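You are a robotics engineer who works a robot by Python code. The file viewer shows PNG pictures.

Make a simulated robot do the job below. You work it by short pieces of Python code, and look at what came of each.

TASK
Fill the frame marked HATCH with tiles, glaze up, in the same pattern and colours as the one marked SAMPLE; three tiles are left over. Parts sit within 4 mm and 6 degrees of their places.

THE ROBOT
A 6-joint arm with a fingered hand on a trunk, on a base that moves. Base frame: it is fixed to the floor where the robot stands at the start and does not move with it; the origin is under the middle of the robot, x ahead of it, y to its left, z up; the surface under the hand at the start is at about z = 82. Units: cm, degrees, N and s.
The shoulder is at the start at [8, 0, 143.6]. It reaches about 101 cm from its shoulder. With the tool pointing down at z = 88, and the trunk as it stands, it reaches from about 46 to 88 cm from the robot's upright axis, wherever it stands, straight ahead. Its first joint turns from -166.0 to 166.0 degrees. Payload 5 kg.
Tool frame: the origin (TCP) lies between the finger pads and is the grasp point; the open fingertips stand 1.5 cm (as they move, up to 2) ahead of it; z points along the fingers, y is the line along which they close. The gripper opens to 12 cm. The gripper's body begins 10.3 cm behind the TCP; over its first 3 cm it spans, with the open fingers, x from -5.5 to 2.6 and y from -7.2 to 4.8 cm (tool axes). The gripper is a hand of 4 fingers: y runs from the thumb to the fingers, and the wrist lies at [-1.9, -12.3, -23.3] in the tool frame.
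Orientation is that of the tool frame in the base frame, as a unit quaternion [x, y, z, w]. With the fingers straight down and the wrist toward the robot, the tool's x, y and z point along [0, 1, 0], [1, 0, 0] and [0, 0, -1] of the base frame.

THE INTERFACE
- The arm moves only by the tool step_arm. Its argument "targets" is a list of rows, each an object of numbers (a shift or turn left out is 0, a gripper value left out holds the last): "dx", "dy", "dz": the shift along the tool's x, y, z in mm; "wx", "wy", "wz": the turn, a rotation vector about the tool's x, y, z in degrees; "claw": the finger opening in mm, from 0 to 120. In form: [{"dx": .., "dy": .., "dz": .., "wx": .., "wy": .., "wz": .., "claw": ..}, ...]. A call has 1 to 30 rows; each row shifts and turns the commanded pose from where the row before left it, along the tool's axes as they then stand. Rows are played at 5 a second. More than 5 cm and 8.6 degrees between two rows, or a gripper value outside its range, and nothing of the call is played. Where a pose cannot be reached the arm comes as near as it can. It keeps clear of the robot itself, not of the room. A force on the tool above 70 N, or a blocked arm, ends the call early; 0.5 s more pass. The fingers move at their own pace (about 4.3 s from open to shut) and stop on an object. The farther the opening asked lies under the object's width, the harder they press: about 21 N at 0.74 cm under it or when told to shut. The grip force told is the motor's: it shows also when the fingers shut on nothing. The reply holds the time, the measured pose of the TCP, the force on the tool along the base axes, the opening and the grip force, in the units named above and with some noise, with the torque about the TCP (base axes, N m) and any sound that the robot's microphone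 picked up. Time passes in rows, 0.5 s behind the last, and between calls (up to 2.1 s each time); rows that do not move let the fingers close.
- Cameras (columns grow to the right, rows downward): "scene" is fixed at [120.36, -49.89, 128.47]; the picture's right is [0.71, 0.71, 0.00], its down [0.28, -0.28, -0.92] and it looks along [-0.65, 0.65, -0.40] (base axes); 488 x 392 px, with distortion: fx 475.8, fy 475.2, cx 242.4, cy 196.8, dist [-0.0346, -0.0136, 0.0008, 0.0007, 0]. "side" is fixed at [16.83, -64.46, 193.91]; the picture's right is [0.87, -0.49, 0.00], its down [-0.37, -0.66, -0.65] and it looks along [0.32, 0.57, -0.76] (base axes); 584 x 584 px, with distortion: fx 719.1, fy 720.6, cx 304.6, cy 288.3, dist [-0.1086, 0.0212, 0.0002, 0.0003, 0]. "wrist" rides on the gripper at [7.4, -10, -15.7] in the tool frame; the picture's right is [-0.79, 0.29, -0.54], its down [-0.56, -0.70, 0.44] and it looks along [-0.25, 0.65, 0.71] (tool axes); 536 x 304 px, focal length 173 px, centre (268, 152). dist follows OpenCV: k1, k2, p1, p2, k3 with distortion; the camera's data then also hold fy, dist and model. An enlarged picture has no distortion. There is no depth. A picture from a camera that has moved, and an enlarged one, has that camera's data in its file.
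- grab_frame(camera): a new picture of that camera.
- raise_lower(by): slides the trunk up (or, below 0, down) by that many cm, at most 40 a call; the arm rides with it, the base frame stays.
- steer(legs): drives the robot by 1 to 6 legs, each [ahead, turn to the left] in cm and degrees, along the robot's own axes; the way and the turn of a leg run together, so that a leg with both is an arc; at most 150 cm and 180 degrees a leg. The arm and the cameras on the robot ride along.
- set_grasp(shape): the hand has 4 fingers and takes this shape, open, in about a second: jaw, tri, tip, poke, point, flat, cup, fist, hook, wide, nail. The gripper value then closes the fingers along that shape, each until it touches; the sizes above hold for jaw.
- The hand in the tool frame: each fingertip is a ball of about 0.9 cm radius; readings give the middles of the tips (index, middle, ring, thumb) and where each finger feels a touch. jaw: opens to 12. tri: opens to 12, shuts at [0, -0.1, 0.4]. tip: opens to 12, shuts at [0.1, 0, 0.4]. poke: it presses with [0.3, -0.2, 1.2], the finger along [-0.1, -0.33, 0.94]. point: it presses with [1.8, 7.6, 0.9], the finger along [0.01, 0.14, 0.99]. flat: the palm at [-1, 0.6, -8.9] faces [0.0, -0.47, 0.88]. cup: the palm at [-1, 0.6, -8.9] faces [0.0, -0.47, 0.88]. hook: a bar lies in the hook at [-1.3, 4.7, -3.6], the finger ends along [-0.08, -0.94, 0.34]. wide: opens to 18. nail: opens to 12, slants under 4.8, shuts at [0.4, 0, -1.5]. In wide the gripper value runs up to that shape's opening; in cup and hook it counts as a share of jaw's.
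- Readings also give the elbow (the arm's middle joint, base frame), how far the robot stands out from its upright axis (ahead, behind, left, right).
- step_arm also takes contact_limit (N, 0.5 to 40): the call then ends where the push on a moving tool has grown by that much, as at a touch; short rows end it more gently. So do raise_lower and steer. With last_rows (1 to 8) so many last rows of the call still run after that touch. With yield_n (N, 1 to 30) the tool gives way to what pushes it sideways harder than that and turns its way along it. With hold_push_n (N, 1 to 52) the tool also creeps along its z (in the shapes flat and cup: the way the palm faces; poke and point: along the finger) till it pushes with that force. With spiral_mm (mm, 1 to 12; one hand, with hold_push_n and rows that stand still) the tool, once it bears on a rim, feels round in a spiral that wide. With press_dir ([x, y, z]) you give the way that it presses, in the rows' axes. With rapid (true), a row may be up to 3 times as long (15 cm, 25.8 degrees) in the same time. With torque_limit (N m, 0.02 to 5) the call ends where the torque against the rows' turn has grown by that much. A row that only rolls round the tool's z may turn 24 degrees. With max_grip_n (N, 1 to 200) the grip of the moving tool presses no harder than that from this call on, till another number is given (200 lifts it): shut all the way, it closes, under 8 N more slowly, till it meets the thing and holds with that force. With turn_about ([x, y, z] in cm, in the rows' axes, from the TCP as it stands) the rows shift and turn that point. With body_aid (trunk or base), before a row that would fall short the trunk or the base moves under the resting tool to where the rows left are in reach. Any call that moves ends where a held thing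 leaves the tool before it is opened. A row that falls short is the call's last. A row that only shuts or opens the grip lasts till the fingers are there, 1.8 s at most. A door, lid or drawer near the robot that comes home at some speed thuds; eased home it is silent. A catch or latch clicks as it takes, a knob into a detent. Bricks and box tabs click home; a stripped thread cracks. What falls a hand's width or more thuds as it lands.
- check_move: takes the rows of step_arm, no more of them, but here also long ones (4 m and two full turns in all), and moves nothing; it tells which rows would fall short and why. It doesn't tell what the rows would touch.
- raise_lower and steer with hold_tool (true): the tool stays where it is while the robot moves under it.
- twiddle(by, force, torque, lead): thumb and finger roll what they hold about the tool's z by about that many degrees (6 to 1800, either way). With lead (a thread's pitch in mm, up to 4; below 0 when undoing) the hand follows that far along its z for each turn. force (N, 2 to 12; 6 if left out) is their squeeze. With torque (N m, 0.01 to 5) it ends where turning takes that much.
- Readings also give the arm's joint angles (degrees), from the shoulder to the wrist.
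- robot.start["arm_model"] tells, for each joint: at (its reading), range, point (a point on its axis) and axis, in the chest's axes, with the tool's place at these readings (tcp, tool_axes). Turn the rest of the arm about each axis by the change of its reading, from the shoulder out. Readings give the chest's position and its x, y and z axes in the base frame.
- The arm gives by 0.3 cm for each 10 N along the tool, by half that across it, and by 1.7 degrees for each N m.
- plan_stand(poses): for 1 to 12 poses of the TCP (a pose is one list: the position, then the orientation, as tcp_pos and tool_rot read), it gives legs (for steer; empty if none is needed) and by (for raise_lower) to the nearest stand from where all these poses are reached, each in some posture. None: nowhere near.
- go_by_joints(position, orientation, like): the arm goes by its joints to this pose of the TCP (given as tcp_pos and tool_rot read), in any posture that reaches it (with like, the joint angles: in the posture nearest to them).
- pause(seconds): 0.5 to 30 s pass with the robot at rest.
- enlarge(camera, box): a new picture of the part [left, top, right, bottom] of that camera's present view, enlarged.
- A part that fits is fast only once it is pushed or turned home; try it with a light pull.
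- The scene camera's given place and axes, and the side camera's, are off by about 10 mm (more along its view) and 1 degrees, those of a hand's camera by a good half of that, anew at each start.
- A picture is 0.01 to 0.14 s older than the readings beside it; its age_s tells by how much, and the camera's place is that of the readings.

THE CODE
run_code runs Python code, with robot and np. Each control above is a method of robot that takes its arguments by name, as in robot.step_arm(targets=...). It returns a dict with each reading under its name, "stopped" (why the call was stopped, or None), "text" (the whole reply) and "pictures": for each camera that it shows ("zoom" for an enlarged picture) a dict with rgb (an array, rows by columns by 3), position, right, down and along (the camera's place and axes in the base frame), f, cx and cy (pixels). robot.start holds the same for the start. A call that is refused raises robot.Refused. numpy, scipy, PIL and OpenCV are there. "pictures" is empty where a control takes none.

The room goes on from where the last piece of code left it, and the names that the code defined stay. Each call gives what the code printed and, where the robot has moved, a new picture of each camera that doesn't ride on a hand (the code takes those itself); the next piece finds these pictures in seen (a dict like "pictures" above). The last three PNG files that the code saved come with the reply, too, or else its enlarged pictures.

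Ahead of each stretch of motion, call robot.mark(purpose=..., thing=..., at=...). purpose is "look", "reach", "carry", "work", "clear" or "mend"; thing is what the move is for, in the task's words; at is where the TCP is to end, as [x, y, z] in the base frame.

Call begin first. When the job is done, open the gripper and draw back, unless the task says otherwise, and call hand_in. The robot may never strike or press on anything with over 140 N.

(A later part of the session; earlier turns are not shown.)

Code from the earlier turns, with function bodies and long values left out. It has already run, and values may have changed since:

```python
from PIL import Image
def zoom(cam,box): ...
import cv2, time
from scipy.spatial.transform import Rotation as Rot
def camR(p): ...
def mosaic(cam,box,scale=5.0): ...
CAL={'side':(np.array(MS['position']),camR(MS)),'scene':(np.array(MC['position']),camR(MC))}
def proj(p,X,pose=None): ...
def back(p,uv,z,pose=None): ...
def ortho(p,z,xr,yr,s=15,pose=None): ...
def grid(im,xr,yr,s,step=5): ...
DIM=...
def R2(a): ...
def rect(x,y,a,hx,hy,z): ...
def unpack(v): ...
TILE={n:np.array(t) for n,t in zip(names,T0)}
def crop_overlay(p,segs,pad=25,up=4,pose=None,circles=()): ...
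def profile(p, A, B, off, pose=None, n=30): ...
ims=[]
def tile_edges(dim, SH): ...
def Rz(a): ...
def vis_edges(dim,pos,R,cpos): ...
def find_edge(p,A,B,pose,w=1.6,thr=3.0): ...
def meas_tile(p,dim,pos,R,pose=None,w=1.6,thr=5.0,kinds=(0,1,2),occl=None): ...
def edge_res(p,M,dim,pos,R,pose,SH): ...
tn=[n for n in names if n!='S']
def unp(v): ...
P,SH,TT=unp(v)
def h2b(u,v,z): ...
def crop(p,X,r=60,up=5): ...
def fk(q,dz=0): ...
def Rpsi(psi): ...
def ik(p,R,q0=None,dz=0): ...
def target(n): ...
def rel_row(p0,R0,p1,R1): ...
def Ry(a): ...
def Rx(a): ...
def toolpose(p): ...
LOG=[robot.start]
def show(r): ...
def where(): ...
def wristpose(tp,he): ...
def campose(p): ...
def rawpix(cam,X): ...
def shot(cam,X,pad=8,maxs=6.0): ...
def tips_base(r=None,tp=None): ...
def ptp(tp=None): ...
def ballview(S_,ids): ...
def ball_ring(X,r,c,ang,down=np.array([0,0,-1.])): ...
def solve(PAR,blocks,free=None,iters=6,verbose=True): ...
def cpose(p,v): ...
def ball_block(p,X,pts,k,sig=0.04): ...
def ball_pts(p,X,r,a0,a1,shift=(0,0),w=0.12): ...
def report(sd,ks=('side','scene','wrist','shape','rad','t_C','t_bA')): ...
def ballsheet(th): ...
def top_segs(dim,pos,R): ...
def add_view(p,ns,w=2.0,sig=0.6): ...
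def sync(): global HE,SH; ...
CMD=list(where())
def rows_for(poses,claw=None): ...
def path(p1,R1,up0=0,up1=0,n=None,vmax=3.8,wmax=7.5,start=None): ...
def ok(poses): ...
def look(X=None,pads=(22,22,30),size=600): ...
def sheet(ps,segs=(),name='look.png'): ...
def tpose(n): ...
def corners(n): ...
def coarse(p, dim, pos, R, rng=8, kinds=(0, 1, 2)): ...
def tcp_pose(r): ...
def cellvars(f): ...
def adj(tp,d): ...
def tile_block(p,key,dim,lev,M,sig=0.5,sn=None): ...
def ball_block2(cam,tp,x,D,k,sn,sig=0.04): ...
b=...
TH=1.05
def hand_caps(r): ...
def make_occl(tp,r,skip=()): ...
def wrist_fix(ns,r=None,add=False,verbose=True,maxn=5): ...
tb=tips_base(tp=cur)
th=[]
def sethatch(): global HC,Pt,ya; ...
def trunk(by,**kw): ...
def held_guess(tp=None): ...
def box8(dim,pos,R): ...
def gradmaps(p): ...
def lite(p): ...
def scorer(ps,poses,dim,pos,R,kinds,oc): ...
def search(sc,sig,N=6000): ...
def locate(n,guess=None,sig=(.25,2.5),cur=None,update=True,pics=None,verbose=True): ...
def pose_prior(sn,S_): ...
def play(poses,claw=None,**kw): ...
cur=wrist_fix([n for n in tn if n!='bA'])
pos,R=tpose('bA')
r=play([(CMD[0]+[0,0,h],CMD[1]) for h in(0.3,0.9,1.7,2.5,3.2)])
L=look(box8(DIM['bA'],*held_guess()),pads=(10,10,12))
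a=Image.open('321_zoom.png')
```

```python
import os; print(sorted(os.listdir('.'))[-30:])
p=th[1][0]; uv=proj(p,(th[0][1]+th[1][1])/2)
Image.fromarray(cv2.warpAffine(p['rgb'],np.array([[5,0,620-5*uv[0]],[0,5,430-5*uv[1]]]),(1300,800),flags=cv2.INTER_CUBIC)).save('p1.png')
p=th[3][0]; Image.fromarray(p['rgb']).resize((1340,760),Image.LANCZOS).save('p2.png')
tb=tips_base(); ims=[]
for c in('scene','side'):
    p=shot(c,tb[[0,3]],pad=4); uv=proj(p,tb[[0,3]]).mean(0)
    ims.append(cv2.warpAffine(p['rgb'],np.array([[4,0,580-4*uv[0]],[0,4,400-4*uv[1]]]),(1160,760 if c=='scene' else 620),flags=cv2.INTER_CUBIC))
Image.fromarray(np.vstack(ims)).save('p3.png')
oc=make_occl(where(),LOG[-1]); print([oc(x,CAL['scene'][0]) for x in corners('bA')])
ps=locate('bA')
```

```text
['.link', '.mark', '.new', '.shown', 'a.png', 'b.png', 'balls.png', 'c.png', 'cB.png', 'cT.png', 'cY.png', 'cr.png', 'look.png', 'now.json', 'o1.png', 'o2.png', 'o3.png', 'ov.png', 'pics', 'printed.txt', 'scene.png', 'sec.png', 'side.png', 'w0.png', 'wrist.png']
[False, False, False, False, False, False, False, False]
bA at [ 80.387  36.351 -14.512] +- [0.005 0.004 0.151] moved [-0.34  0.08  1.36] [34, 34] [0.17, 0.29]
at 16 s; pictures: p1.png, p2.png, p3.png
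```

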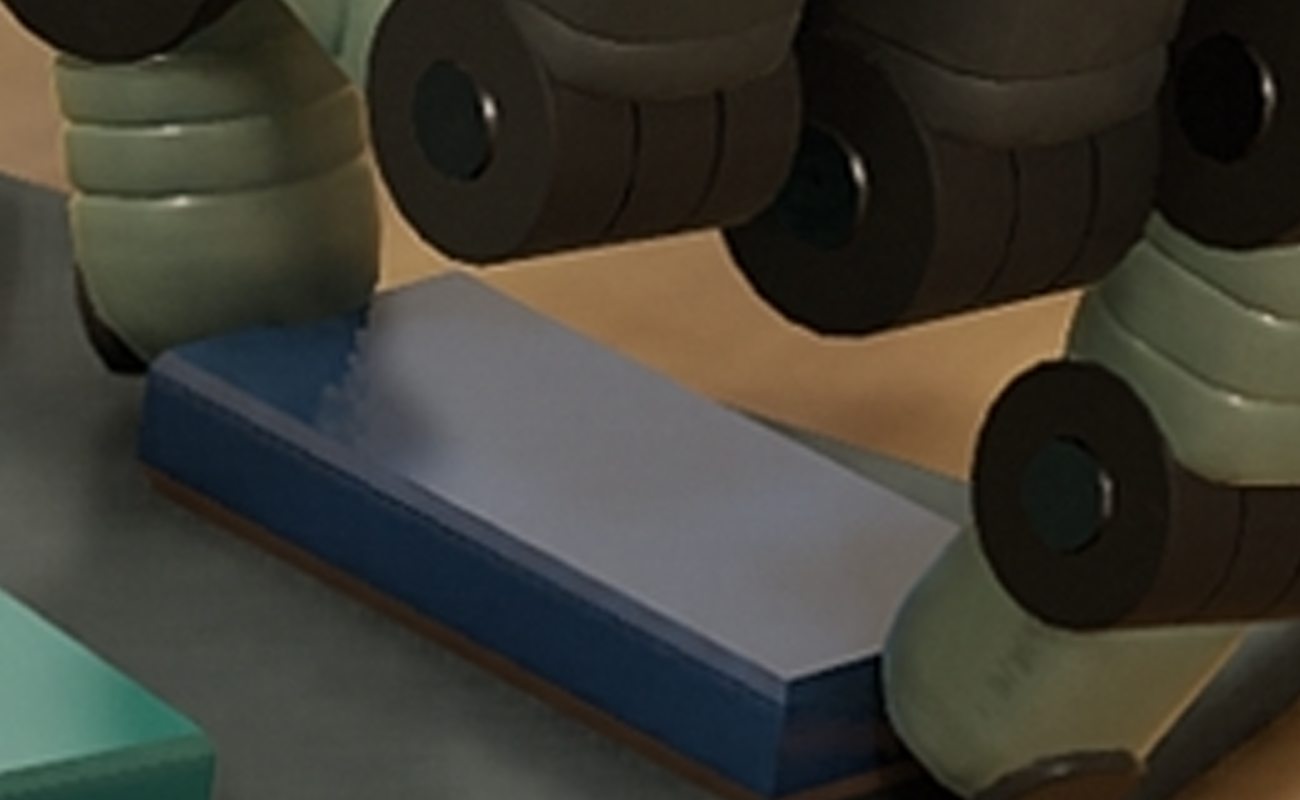

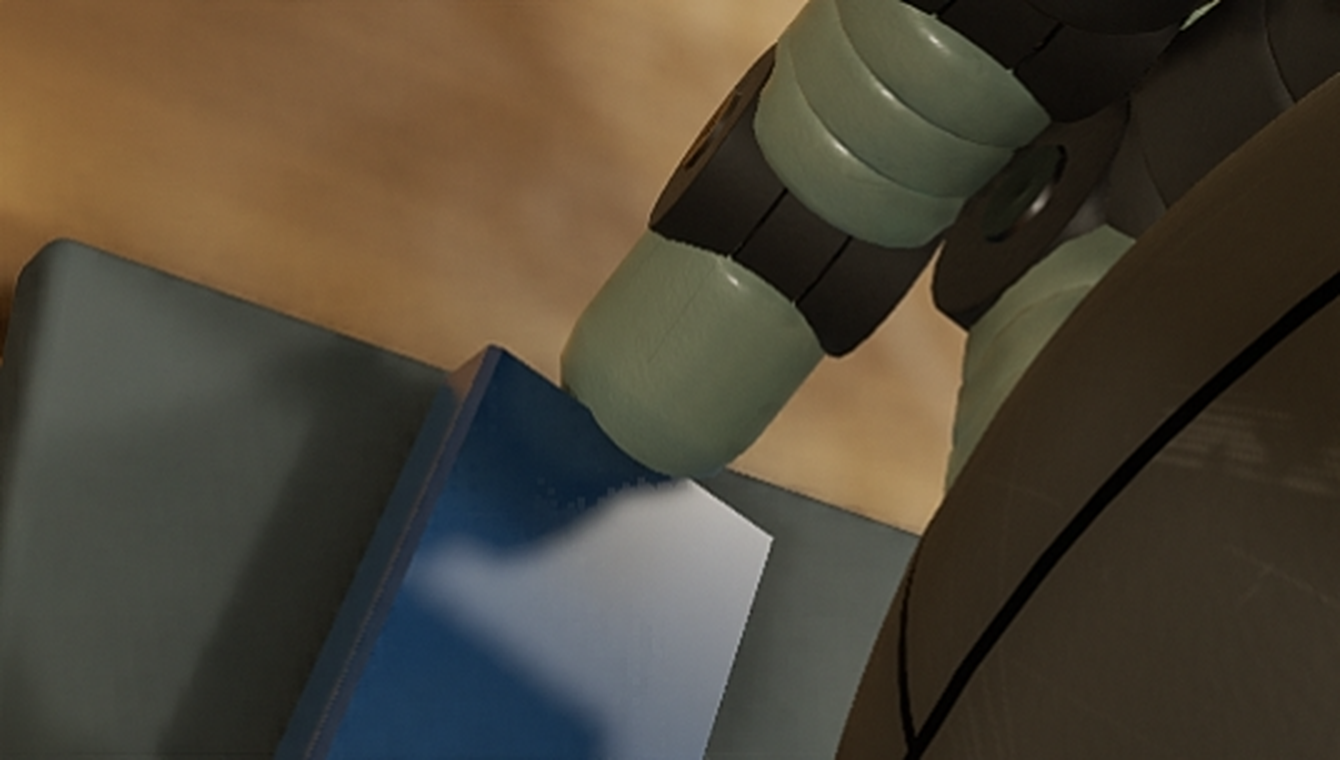

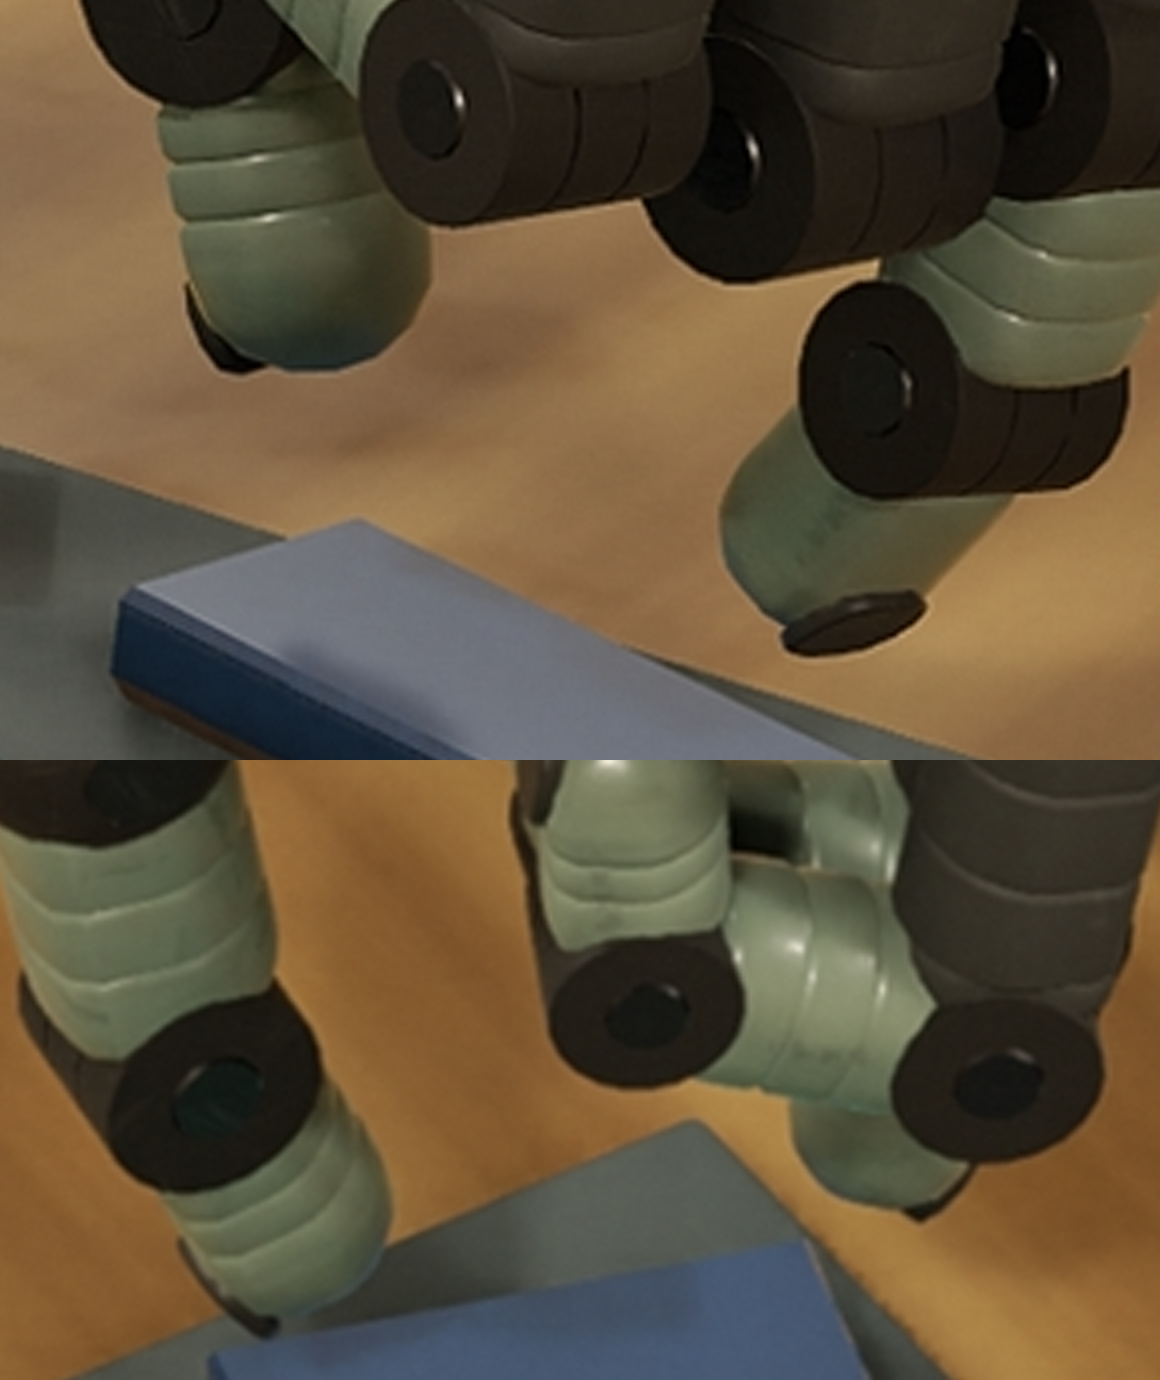

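```python
print(sorted(os.listdir('pics'))[-12:])
a=Image.open('pics/321_zoom.png'); print(a.info)
b=Image.open('pics/320_zoom.png'); print(b.info)
a.crop((110,90,400,290)).resize((1450,1000),Image.LANCZOS).save('p1.png')
b.crop((140,210,430,370)).resize((1450,800),Image.LANCZOS).save('p2.png')
```

```text
['332_zoom.json', '332_zoom.png', '333_zoom.json', '333_zoom.png', '334_wrist.json', '334_wrist.png', '335_wrist.json', '335_wrist.png', '336_zoom.json', '336_zoom.png', '337_zoom.json', '337_zoom.png']
{}
{}
at 16 s; pictures: p1.png, p2.png
```

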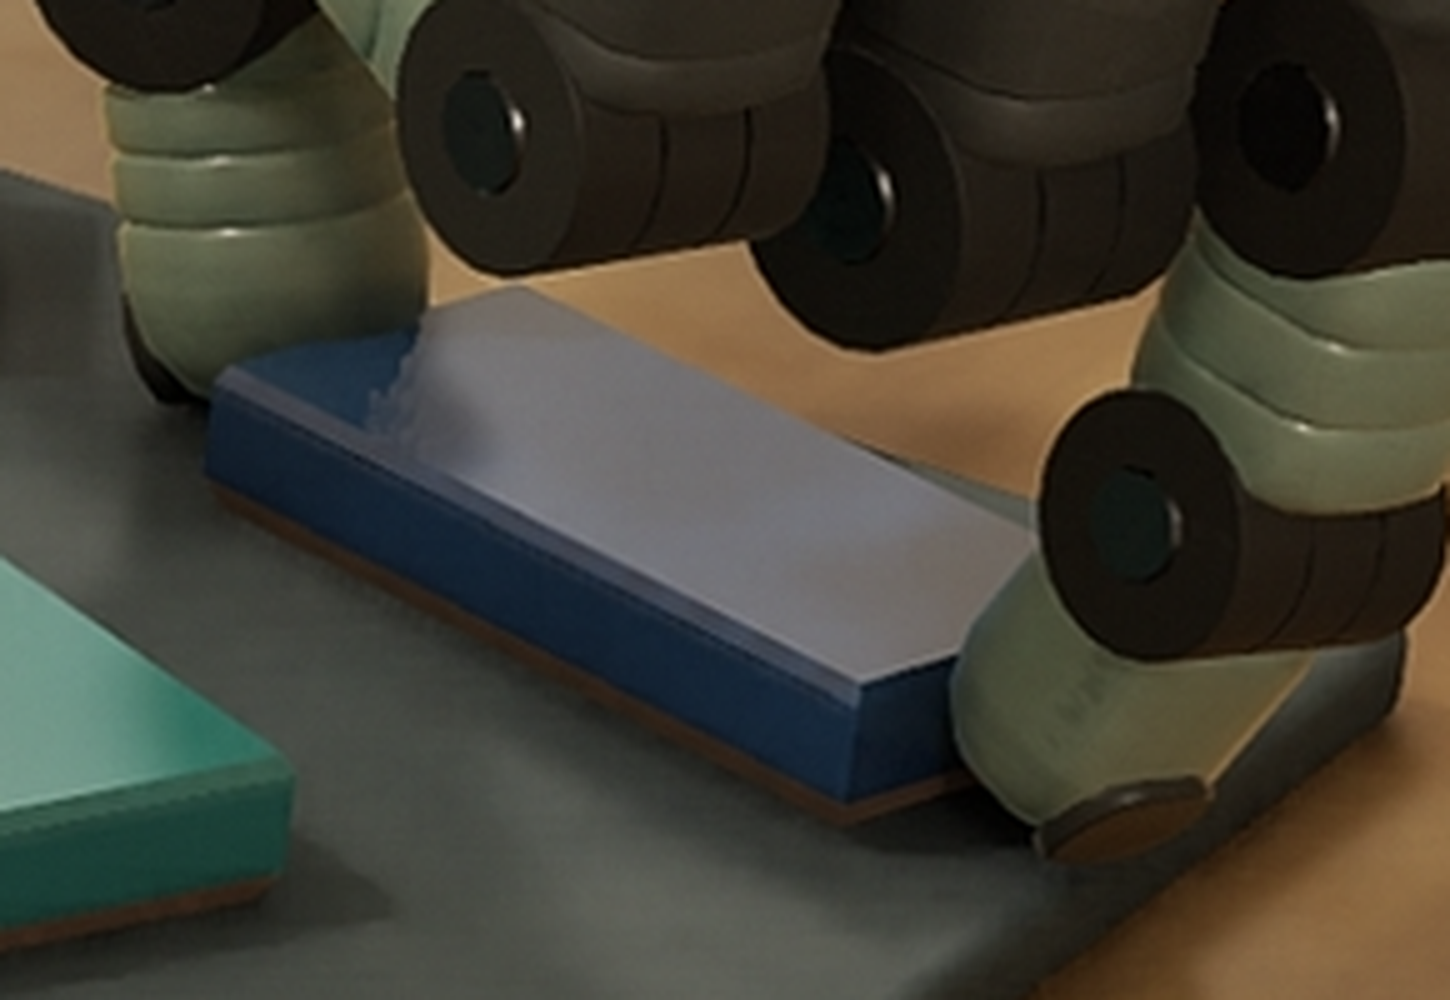

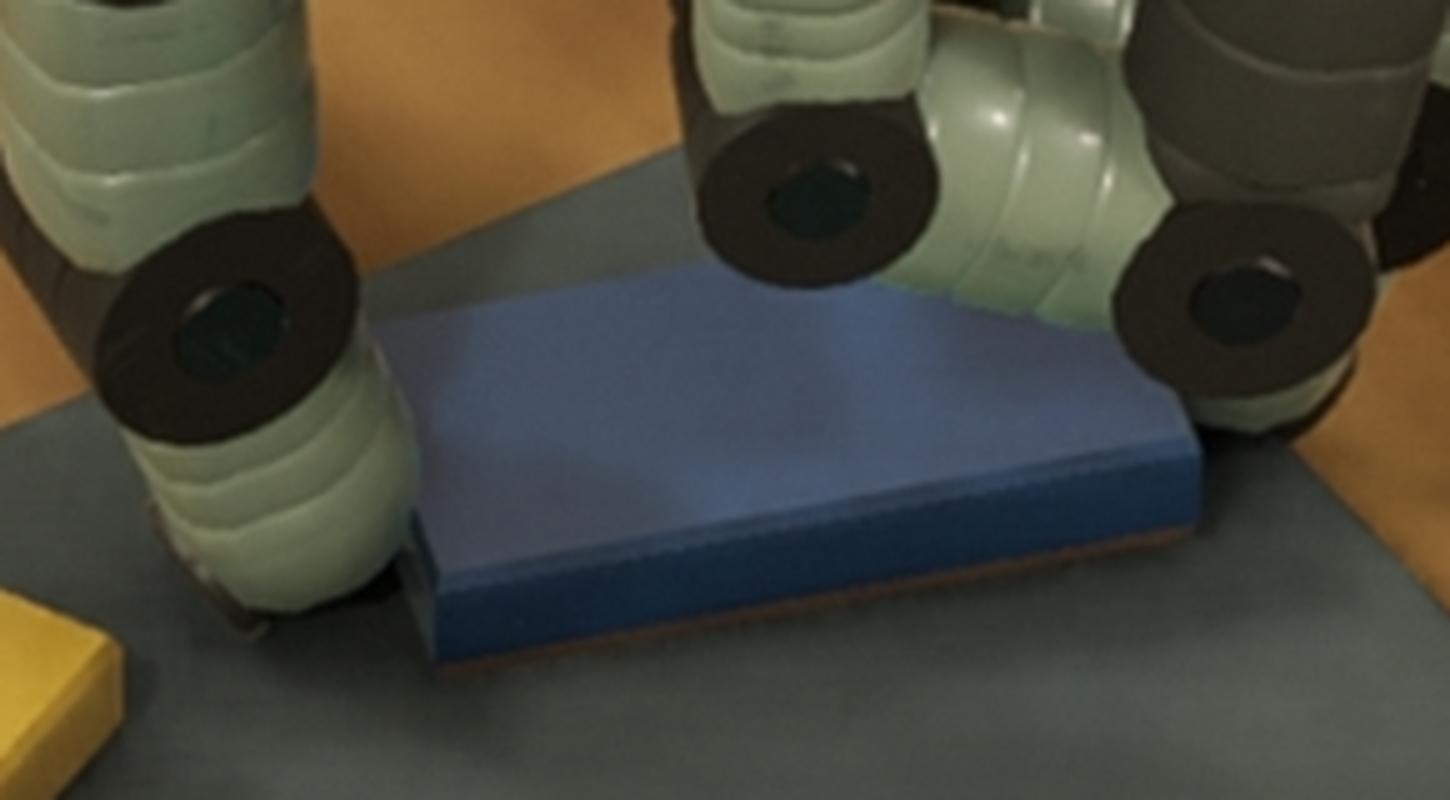

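```python
import json
def loadpic(name,cam):
    d=json.load(open('pics/%s.json'%name)); p={k:(np.array(v) if isinstance(v,list) else v) for k,v in d.items()}
    p['rgb']=np.array(Image.open('pics/%s.png'%name).convert('RGB')); p['cam']=cam; return p
P2=[loadpic('320_zoom','side'),loadpic('321_zoom','scene')]; print(lite(P2[0]))
def fit6(ps,dim,pos,R,oc=None,sig=(.15,.15,.15,2,2,2),kinds=(0,1,2),poses=None,verbose=True):
    poses=poses or [campose(p) for p in ps]
    v=search(scorer(ps,poses,dim,pos,R,kinds,oc),sig); Q={'v':v}
    for w in(1.6,1.1):
        a,b=adj((pos,R),Q['v']); Ms=[meas_tile(p,dim,a,b,pose=po,w=w,kinds=kinds,occl=oc) for p,po in zip(ps,poses)]
        bl=[(['v'],(lambda v,p=p,po=po,M=M:edge_res(p,M,dim,*adj((pos,R),v),po,SH)/.5),True) for p,po,M in zip(ps,poses,Ms) if len(M)]
        sd=solve(Q,bl+[(['v'],lambda v:v/np.array(sig)/2,False)],iters=3,verbose=False)
    a,b=adj((pos,R),Q['v'])
    if verbose: print('tile',a.round(3),'yaw,pitch,roll',Rot.from_matrix(b).as_euler('ZYX',degrees=True).round(2),'+-',sd['v'].round(2),[len(M) for M in Ms],[round(float(np.std(x[1](Q['v']))*.5),2) for x in bl])
    return a,b
g=(np.array([80.8,36.27,SH['zt']]),Rz(-15.9))
print(SH['zt']); A1=fit6([th[1][0],th[2][0]],DIM['bA'],*g); A2=fit6(P2,DIM['bA'],*g)
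for i,r in enumerate(LOG): print(i,r['clock'],r['tcp_pos'],r['width'],r['gripper_force'],r['wrist_force'],r['fingertips'])
```

```text
{'position': array([ 16.83, -64.46, 193.91]), 'right': array([ 0.872, -0.49 ,  0.   ]), 'down': array([-0.371, -0.66 , -0.652]), 'along': array([ 0.32 ,  0.569, -0.758]), 'f': 4313.5, 'cx': 153.8, 'cy': 753.5, 'age_s': 0.03, 'cam': 'side'}
83.94390221243599
tile [80.859 36.151 83.988] yaw,pitch,roll [-16.66  -0.23  -0.02] +- [0.01 0.02 0.01 0.2  0.28 0.39] [23, 23] [0.08, 0.36]
tile [80.69 36.27 83.99] yaw,pitch,roll [-15.83  -0.83   0.01] +- [0.01 0.02 0.01 0.19 0.24 0.34] [22, 25] [0.13, 0.1]
0 0.0 [63.76, 32.54, 113.79] 11.96 0.0 [-0.3, -0.2, 0.9] [[0.78, 6.75, 0.35], [-1.46, 6.93, 0.5], [-3.6, 6.91, -0.07], [-0.02, -6.92, 0.16]]
1 0.9 [63.74, 32.54, 113.8] 11.59 0.1 [0.1, -0.3, -0.1] [[0.04, 6.38, 0.49], [-1.23, -0.38, -5.04], [-3.24, -0.82, -6.29], [-0.01, -6.97, 0.25]]
2 3.3 [63.56, 32.53, 98.83] 11.59 0.0 [-0.9, -0.1, 0.4] [[0.04, 6.38, 0.49], [-1.23, -0.38, -5.5], [-3.32, -0.73, -6.51], [-0.01, -6.97, 0.25]]
3 5.8 [80.84, 36.32, 86.24] 6.94 0.0 [0.0, -0.4, -0.1] [[-0.08, 4.42, 0.48], [-1.23, -0.38, -5.5], [-3.32, -0.73, -6.51], [0.01, -4.52, 0.42]]
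4 7.2 [81.04, 36.4, 84.48] 6.94 0.1 [-0.1, 0.0, 0.2] [[-0.08, 4.42, 0.48], [-1.23, -0.38, -5.5], [-3.32, -0.73, -6.51], [0.01, -4.52, 0.42]]
5 8.7 [81.03, 36.4, 84.44] 5.44 6.4 [0.3, 0.2, 0.1] [[-0.11, 3.43, 0.36], [-1.21, -0.43, -6.31], [-3.29, -0.77, -7.21], [0.03, -3.79, 0.3]]
6 9.8 [81.1, 36.39, 87.03] 4.89 0.0 [0.2, 0.2, -0.3] [[-0.03, 3.48, 0.52], [-1.21, -0.46, -5.58], [-3.3, -0.79, -6.57], [-0.02, -3.54, 0.43]]
7 10.7 [80.54, 36.16, 86.75] 6.84 0.2 [-0.2, 0.3, -0.6] [[0.04, 4.42, 0.57], [-1.21, -0.46, -5.58], [-3.32, -0.79, -6.49], [0.01, -4.52, 0.45]]
8 13.0 [80.68, 36.2, 84.3] 6.86 0.1 [-0.1, -0.3, 0.0] [[0.04, 4.42, 0.57], [-1.21, -0.46, -5.58], [-3.32, -0.79, -6.49], [0.01, -4.52, 0.45]]
9 14.9 [80.73, 36.2, 84.32] 5.49 5.8 [1.6, 0.6, 3.2] [[0.02, 3.53, 0.41], [-1.06, -0.42, -6.65], [-3.27, -0.78, -7.38], [-0.01, -3.83, 0.41]]
10 16.2 [80.73, 36.34, 87.11] 4.38 0.1 [-0.1, -0.5, 0.8] [[0.15, 3.01, 0.53], [-1.17, -0.52, -6.0], [-3.28, -0.71, -6.83], [-0.04, -3.0, 0.29]]
at 16 s; pictures: none, as the robot has not moved
```

```python
cur=wrist_fix(tn,add=True); CMD[:]=list(cur)
PC=np.array([0,-0.08,0.45])
def grasp_pose(xy,psi,zball,tilt=15,tx=0):
    R=Rpsi(psi)@Rx(tx)@Ry(tilt); return np.r_[xy,zball]-R@PC,R
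ZM=SH['zt']-TH
g=grasp_pose(TILE['bA'][:2],TILE['bA'][2],ZM+1.0); print(g[0],g[1].round(2))
robot.mark(purpose='mend',thing='blue oblong tile',at=[float(v) for v in g[0].round(1)])
ps=path(g[0]+[0,0,1.5],g[1],n=5); ok(ps+[g])
r=play(ps,claw=69)
r=play(path(g[0]+[0,0,0.05],g[1],n=3),contact_limit=3)
r=play([tuple(CMD)]*3,claw=69,hold_push_n=3)
cur=wrist_fix(tn)
L=look(np.vstack([tips_base()[[0,3]],corners('bA')]),pads=(4,4,12)); sheet(L)
```

```text
bA [-5.5  1.5] 1.9 27; y [-7.5  3. ] 2.6 18; n 57 mad 0.59 step 0.0
d [ 0.045 -0.106  0.084 -0.09   0.005 -0.064] +- [0.005 0.008 0.017 0.056 0.052 0.038] tcp read [80.73, 36.34, 87.11] true-cmd [-0.043 -0.076  0.041]
tool [80.687 36.264 87.151] psi -15.92 lean [0.08 0.13 0.  ]
[80.435 36.218 84.329] [[ 0.24  0.97  0.06]
 [ 0.94 -0.25  0.25]
 [ 0.26  0.   -0.97]]
stopped: None | F [0.1, -0.7, 0.5] width 6.6 grip 0.0 tips [0.04, 4.33, 0.52] [0.05, -4.36, 0.38]
  pose-cmd [0.085 0.192 0.031] [0.17 0.12 0.35] tool [80.52 36.41 85.86] psi -14.16 lean [ 0.16 15.13  0.02]
stopped: None | F [-0.1, -0.5, 0.3] width 6.62 grip 0.0 tips [0.04, 4.33, 0.52] [0.05, -4.36, 0.38]
   touch : [None, None, None, [-0.68, -4.73, 1.41]]
  pose-cmd [ 0.035  0.152 -0.049] [0.17 0.12 0.35] tool [80.47 36.37 84.33] psi -14.16 lean [ 0.16 15.13  0.02]
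stopped: None | F [0.1, 0.1, 2.6] width 6.62 grip 0.1 tips [0.04, 4.33, 0.52] [0.05, -4.36, 0.38]
   mean force : [0.27, -0.46, 2.04]
   touch : [None, None, None, [-0.7, -4.75, 1.33]]
  pose-cmd [ 0.015  0.112 -0.079] [0.26 0.19 0.37] tool [80.45 36.33 84.3 ] psi -14.15 lean [ 0.25 15.2   0.03]
bA [-4.  -2.5] 2.1 16; y [-5.  -6.5] 2.2 15; n 43 mad 0.47 step 0.0001
d [-0.079 -0.095  0.024  0.037 -0.034 -0.044] +- [0.004 0.005 0.021 0.056 0.055 0.04 ] tcp read [80.45, 36.33, 84.3] true-cmd [ 0.009 -0.141  0.061]
tool [80.459 36.189 84.361] psi -14.27 lean [ 0.22 15.17  0.03]
at 19 s; pictures: scene, side, look.png
```

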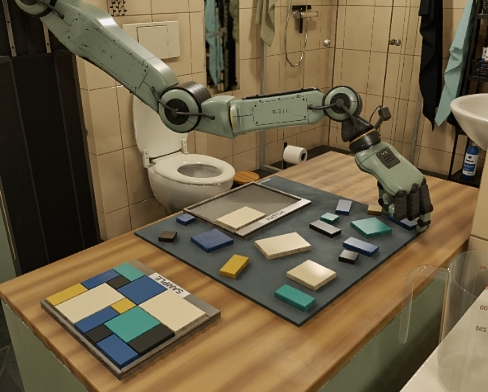

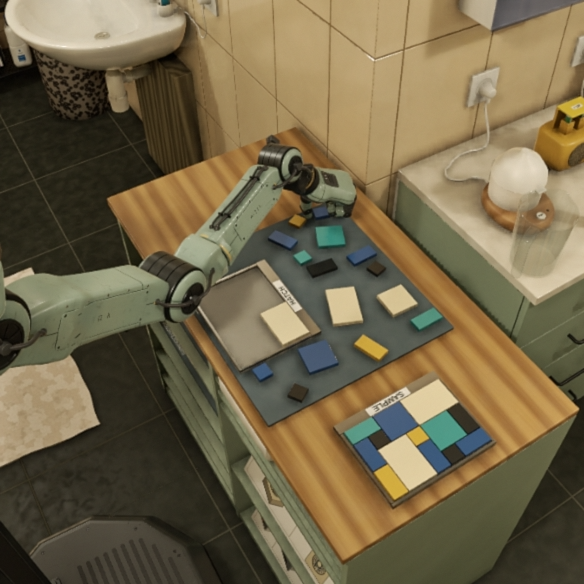

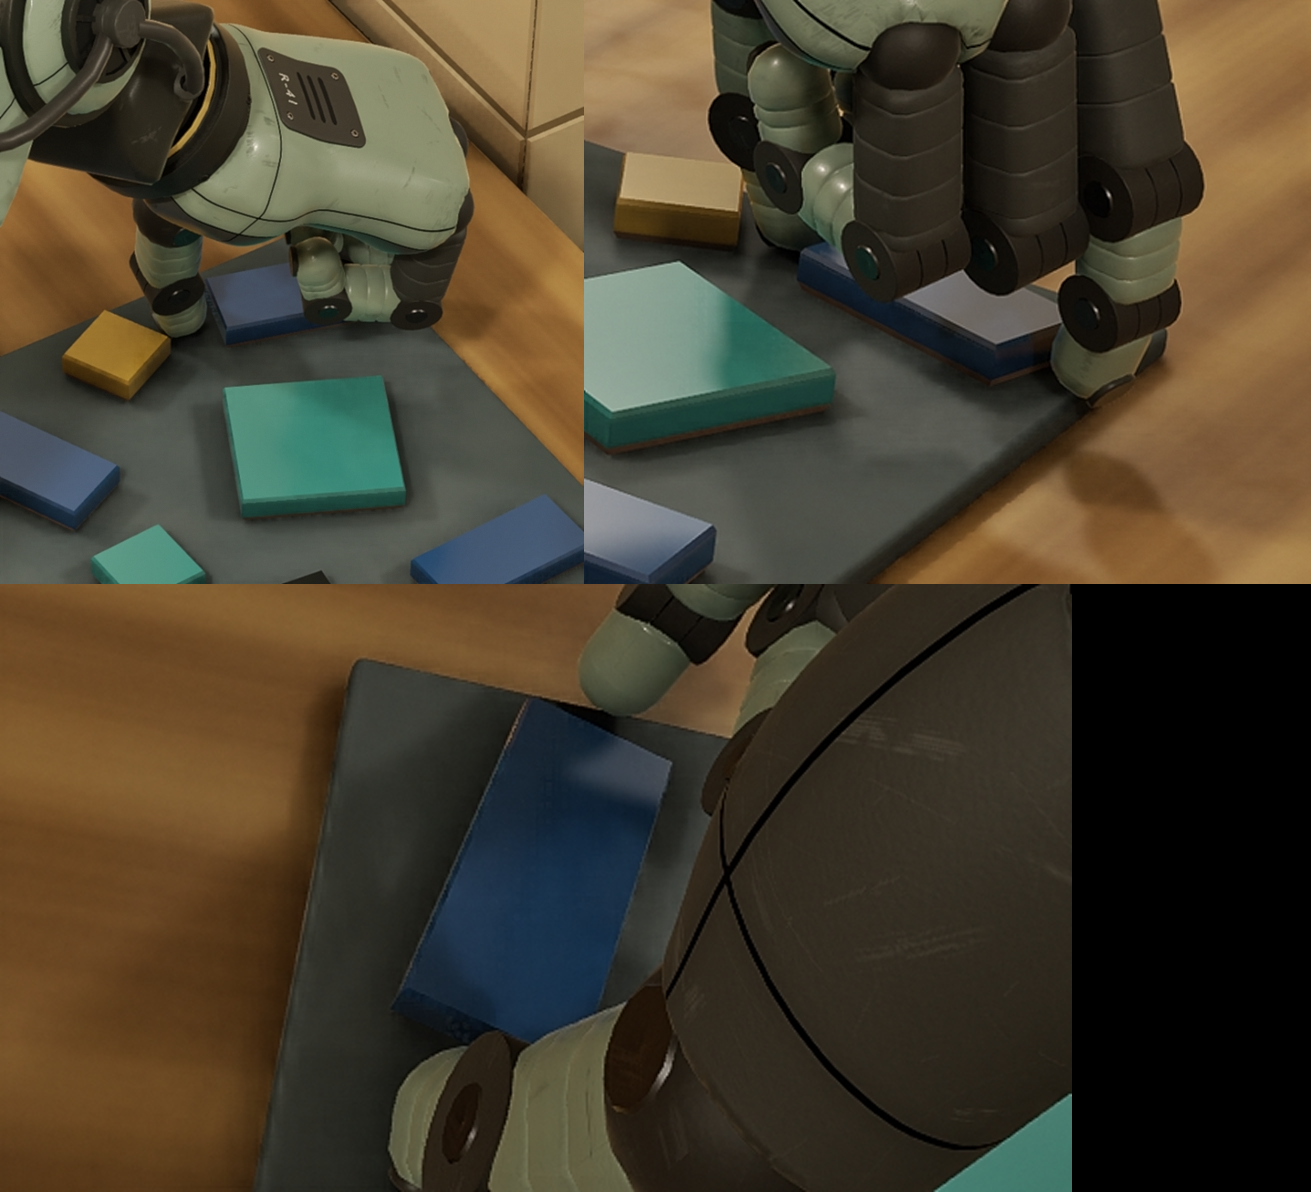

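```python
CMD[:]=list(cur)
g=grasp_pose(TILE['bA'][:2],TILE['bA'][2],ZM+0.97,tilt=2); print(g[0])
r=play(path(*g,n=3))
r=play([tuple(CMD)]*5,claw=[69,69,48,48,48],max_grip_n=200,hold_push_n=3)
cur=wrist_fix([n for n in tn if n!='bA'])
L=look(np.vstack([tips_base()[[0,3]],corners('bA')]),pads=(4,4,12)); A3=fit6(L[:2],DIM['bA'],*tpose('bA'))
def big(p,X,name,up=5,size=(1400,900)):
    uv=proj(p,X); Image.fromarray(cv2.warpAffine(p['rgb'],np.array([[up,0,size[0]/2-up*uv[0]],[0,up,size[1]*.55-up*uv[1]]]),size,flags=cv2.INTER_CUBIC)).save(name)
big(L[0],A3[0],'p1.png'); big(L[1],A3[0],'p2.png'); big(L[2],A3[0],'p3.png',3,(1000,900))
```

```text
[80.461 36.316 84.314]
stopped: None | F [1.0, 1.7, 3.6] width 6.74 grip 0.1 tips [0.04, 4.33, 0.52] [0.14, -4.43, 0.21]
   touch : [None, None, None, [-0.4, -4.91, 1.39]]
  pose-cmd [-0.051  0.004 -0.114] [-0.03  0.1  -0.12] tool [80.41 36.32 84.2 ] psi -14.63 lean [0.09 1.95 0.  ]
stopped: None | F [-0.2, -0.9, 1.7] width 5.21 grip 11.2 tips [-0.01, 3.41, 0.54] [0.04, -3.85, 0.32]
   mean force : [0.59, 0.43, 3.09]
   touch : [[-0.06, 2.83, 0.58], None, None, [0.02, -3.03, 0.48]]
  pose-cmd [-0.081  0.084 -0.014] [-0.16 -0.3  -0.04] tool [80.38 36.4  84.3 ] psi -14.55 lean [-0.33  1.92 -0.01]
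y [ 1.5 -4.5] 2.1 13; n 25 mad 0.64 step 0.0
d [-0.069  0.048  0.063 -0.044  0.008  0.078] +- [0.006 0.016 0.032 0.056 0.056 0.055] tcp read [80.38, 36.4, 84.3] true-cmd [ 0.074 -0.042  0.062]
tool [80.454 36.358 84.362] psi -14.62 lean [-0.32  1.95 -0.01]
tile [80.327 36.34  83.961] yaw,pitch,roll [-14.6   -0.13   0.04] +- [0.02 0.02 0.01 0.21 0.28 0.4 ] [22, 23] [0.15, 0.14]
at 23 s; pictures: scene, side, p1.png, p2.png, p3.png
```

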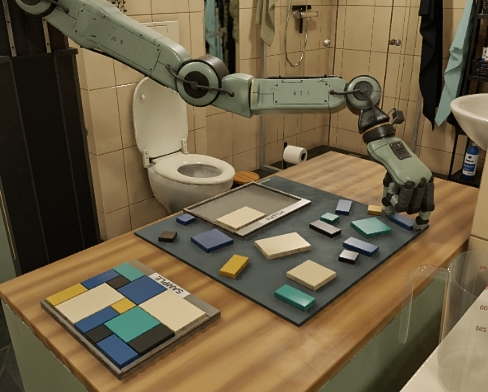

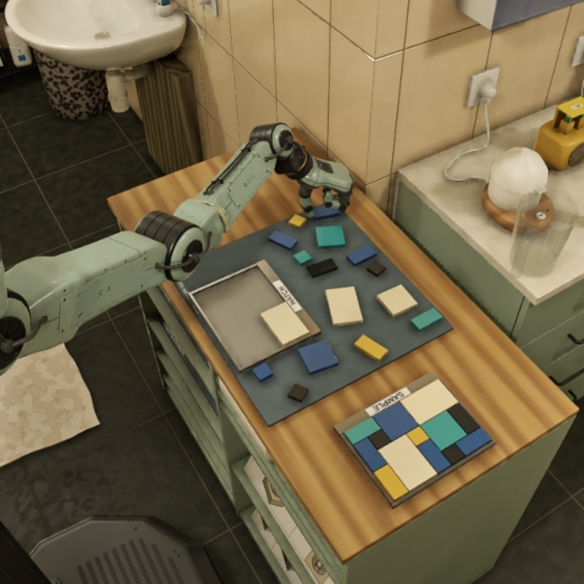

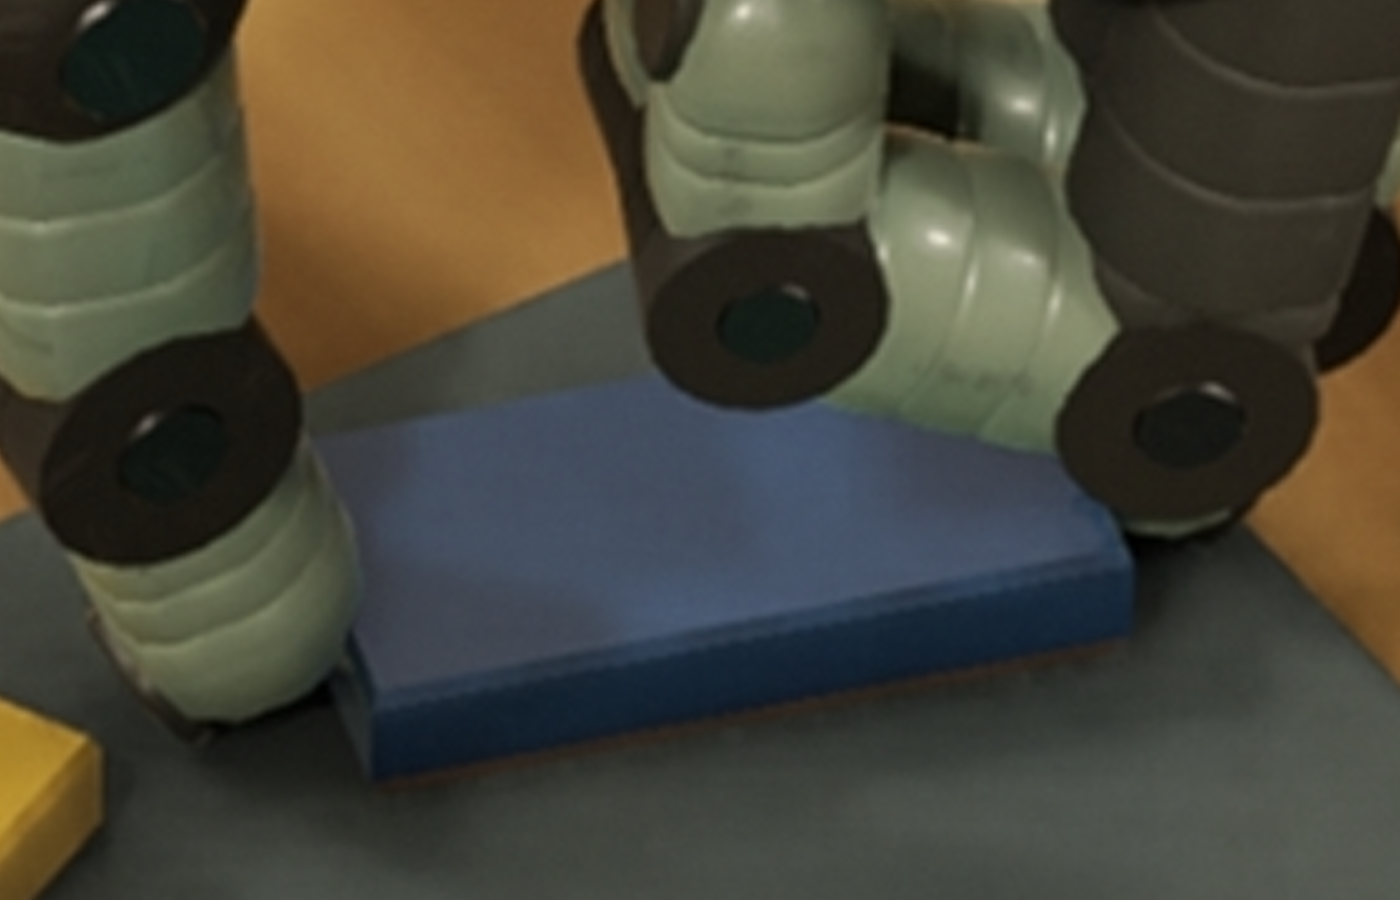

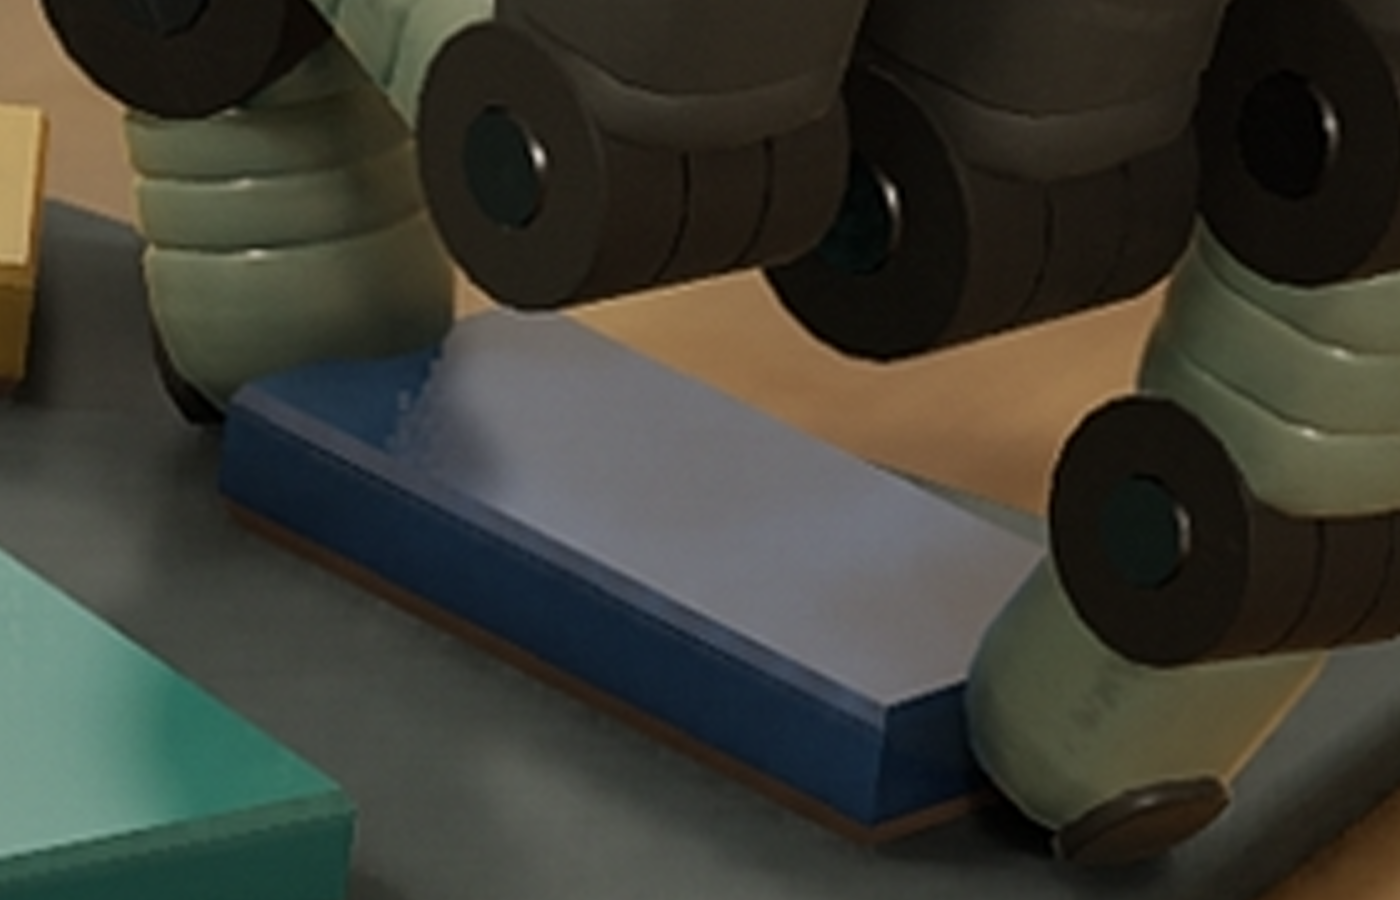

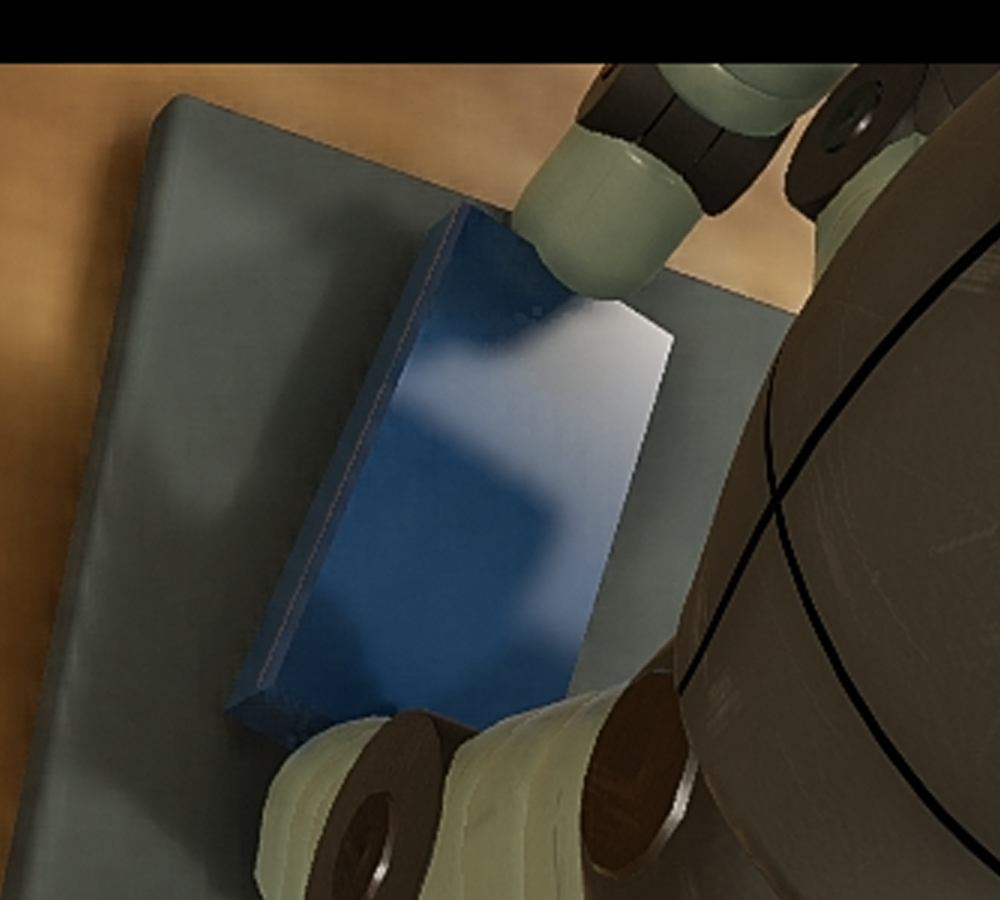

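```python
INH=(cur[1].T@(A3[0]-cur[0]),cur[1].T@A3[1]); CMD[:]=list(cur)
robot.mark(purpose='carry',thing='blue oblong tile',at=[float(v) for v in (target('b')+[0,0,.4]).round(1)])
r=play([(CMD[0]+[0,0,h],CMD[1]) for h in(0.15,0.4)])
L=look(np.vstack([tips_base()[[0,3]],corners('bA')]),pads=(4,4,12)); A4=fit6(L[:2],DIM['bA'],A3[0]+[0,0,.2],A3[1])
big(L[0],A3[0],'p1.png'); big(L[1],A3[0],'p2.png')
```

```text
stopped: None | F [-0.5, -0.7, -1.4] width 5.16 grip 11.4 tips [-0.01, 3.41, 0.54] [0.04, -3.85, 0.32]
   touch : [[-0.04, 2.81, 0.58], None, None, [-0.02, -3.01, 0.61]]
  pose-cmd [-0.084  0.062 -0.192] [-0.03 -0.    0.08] tool [80.37 36.42 84.57] psi -14.55 lean [-0.33  1.92 -0.01]
tile [80.294 36.374 84.155] yaw,pitch,roll [-14.26   0.13   0.01] +- [0.01 0.01 0.01 0.2  0.28 0.4 ] [23, 24] [0.13, 0.14]
at 24 s; pictures: scene, side, p1.png, p2.png
```

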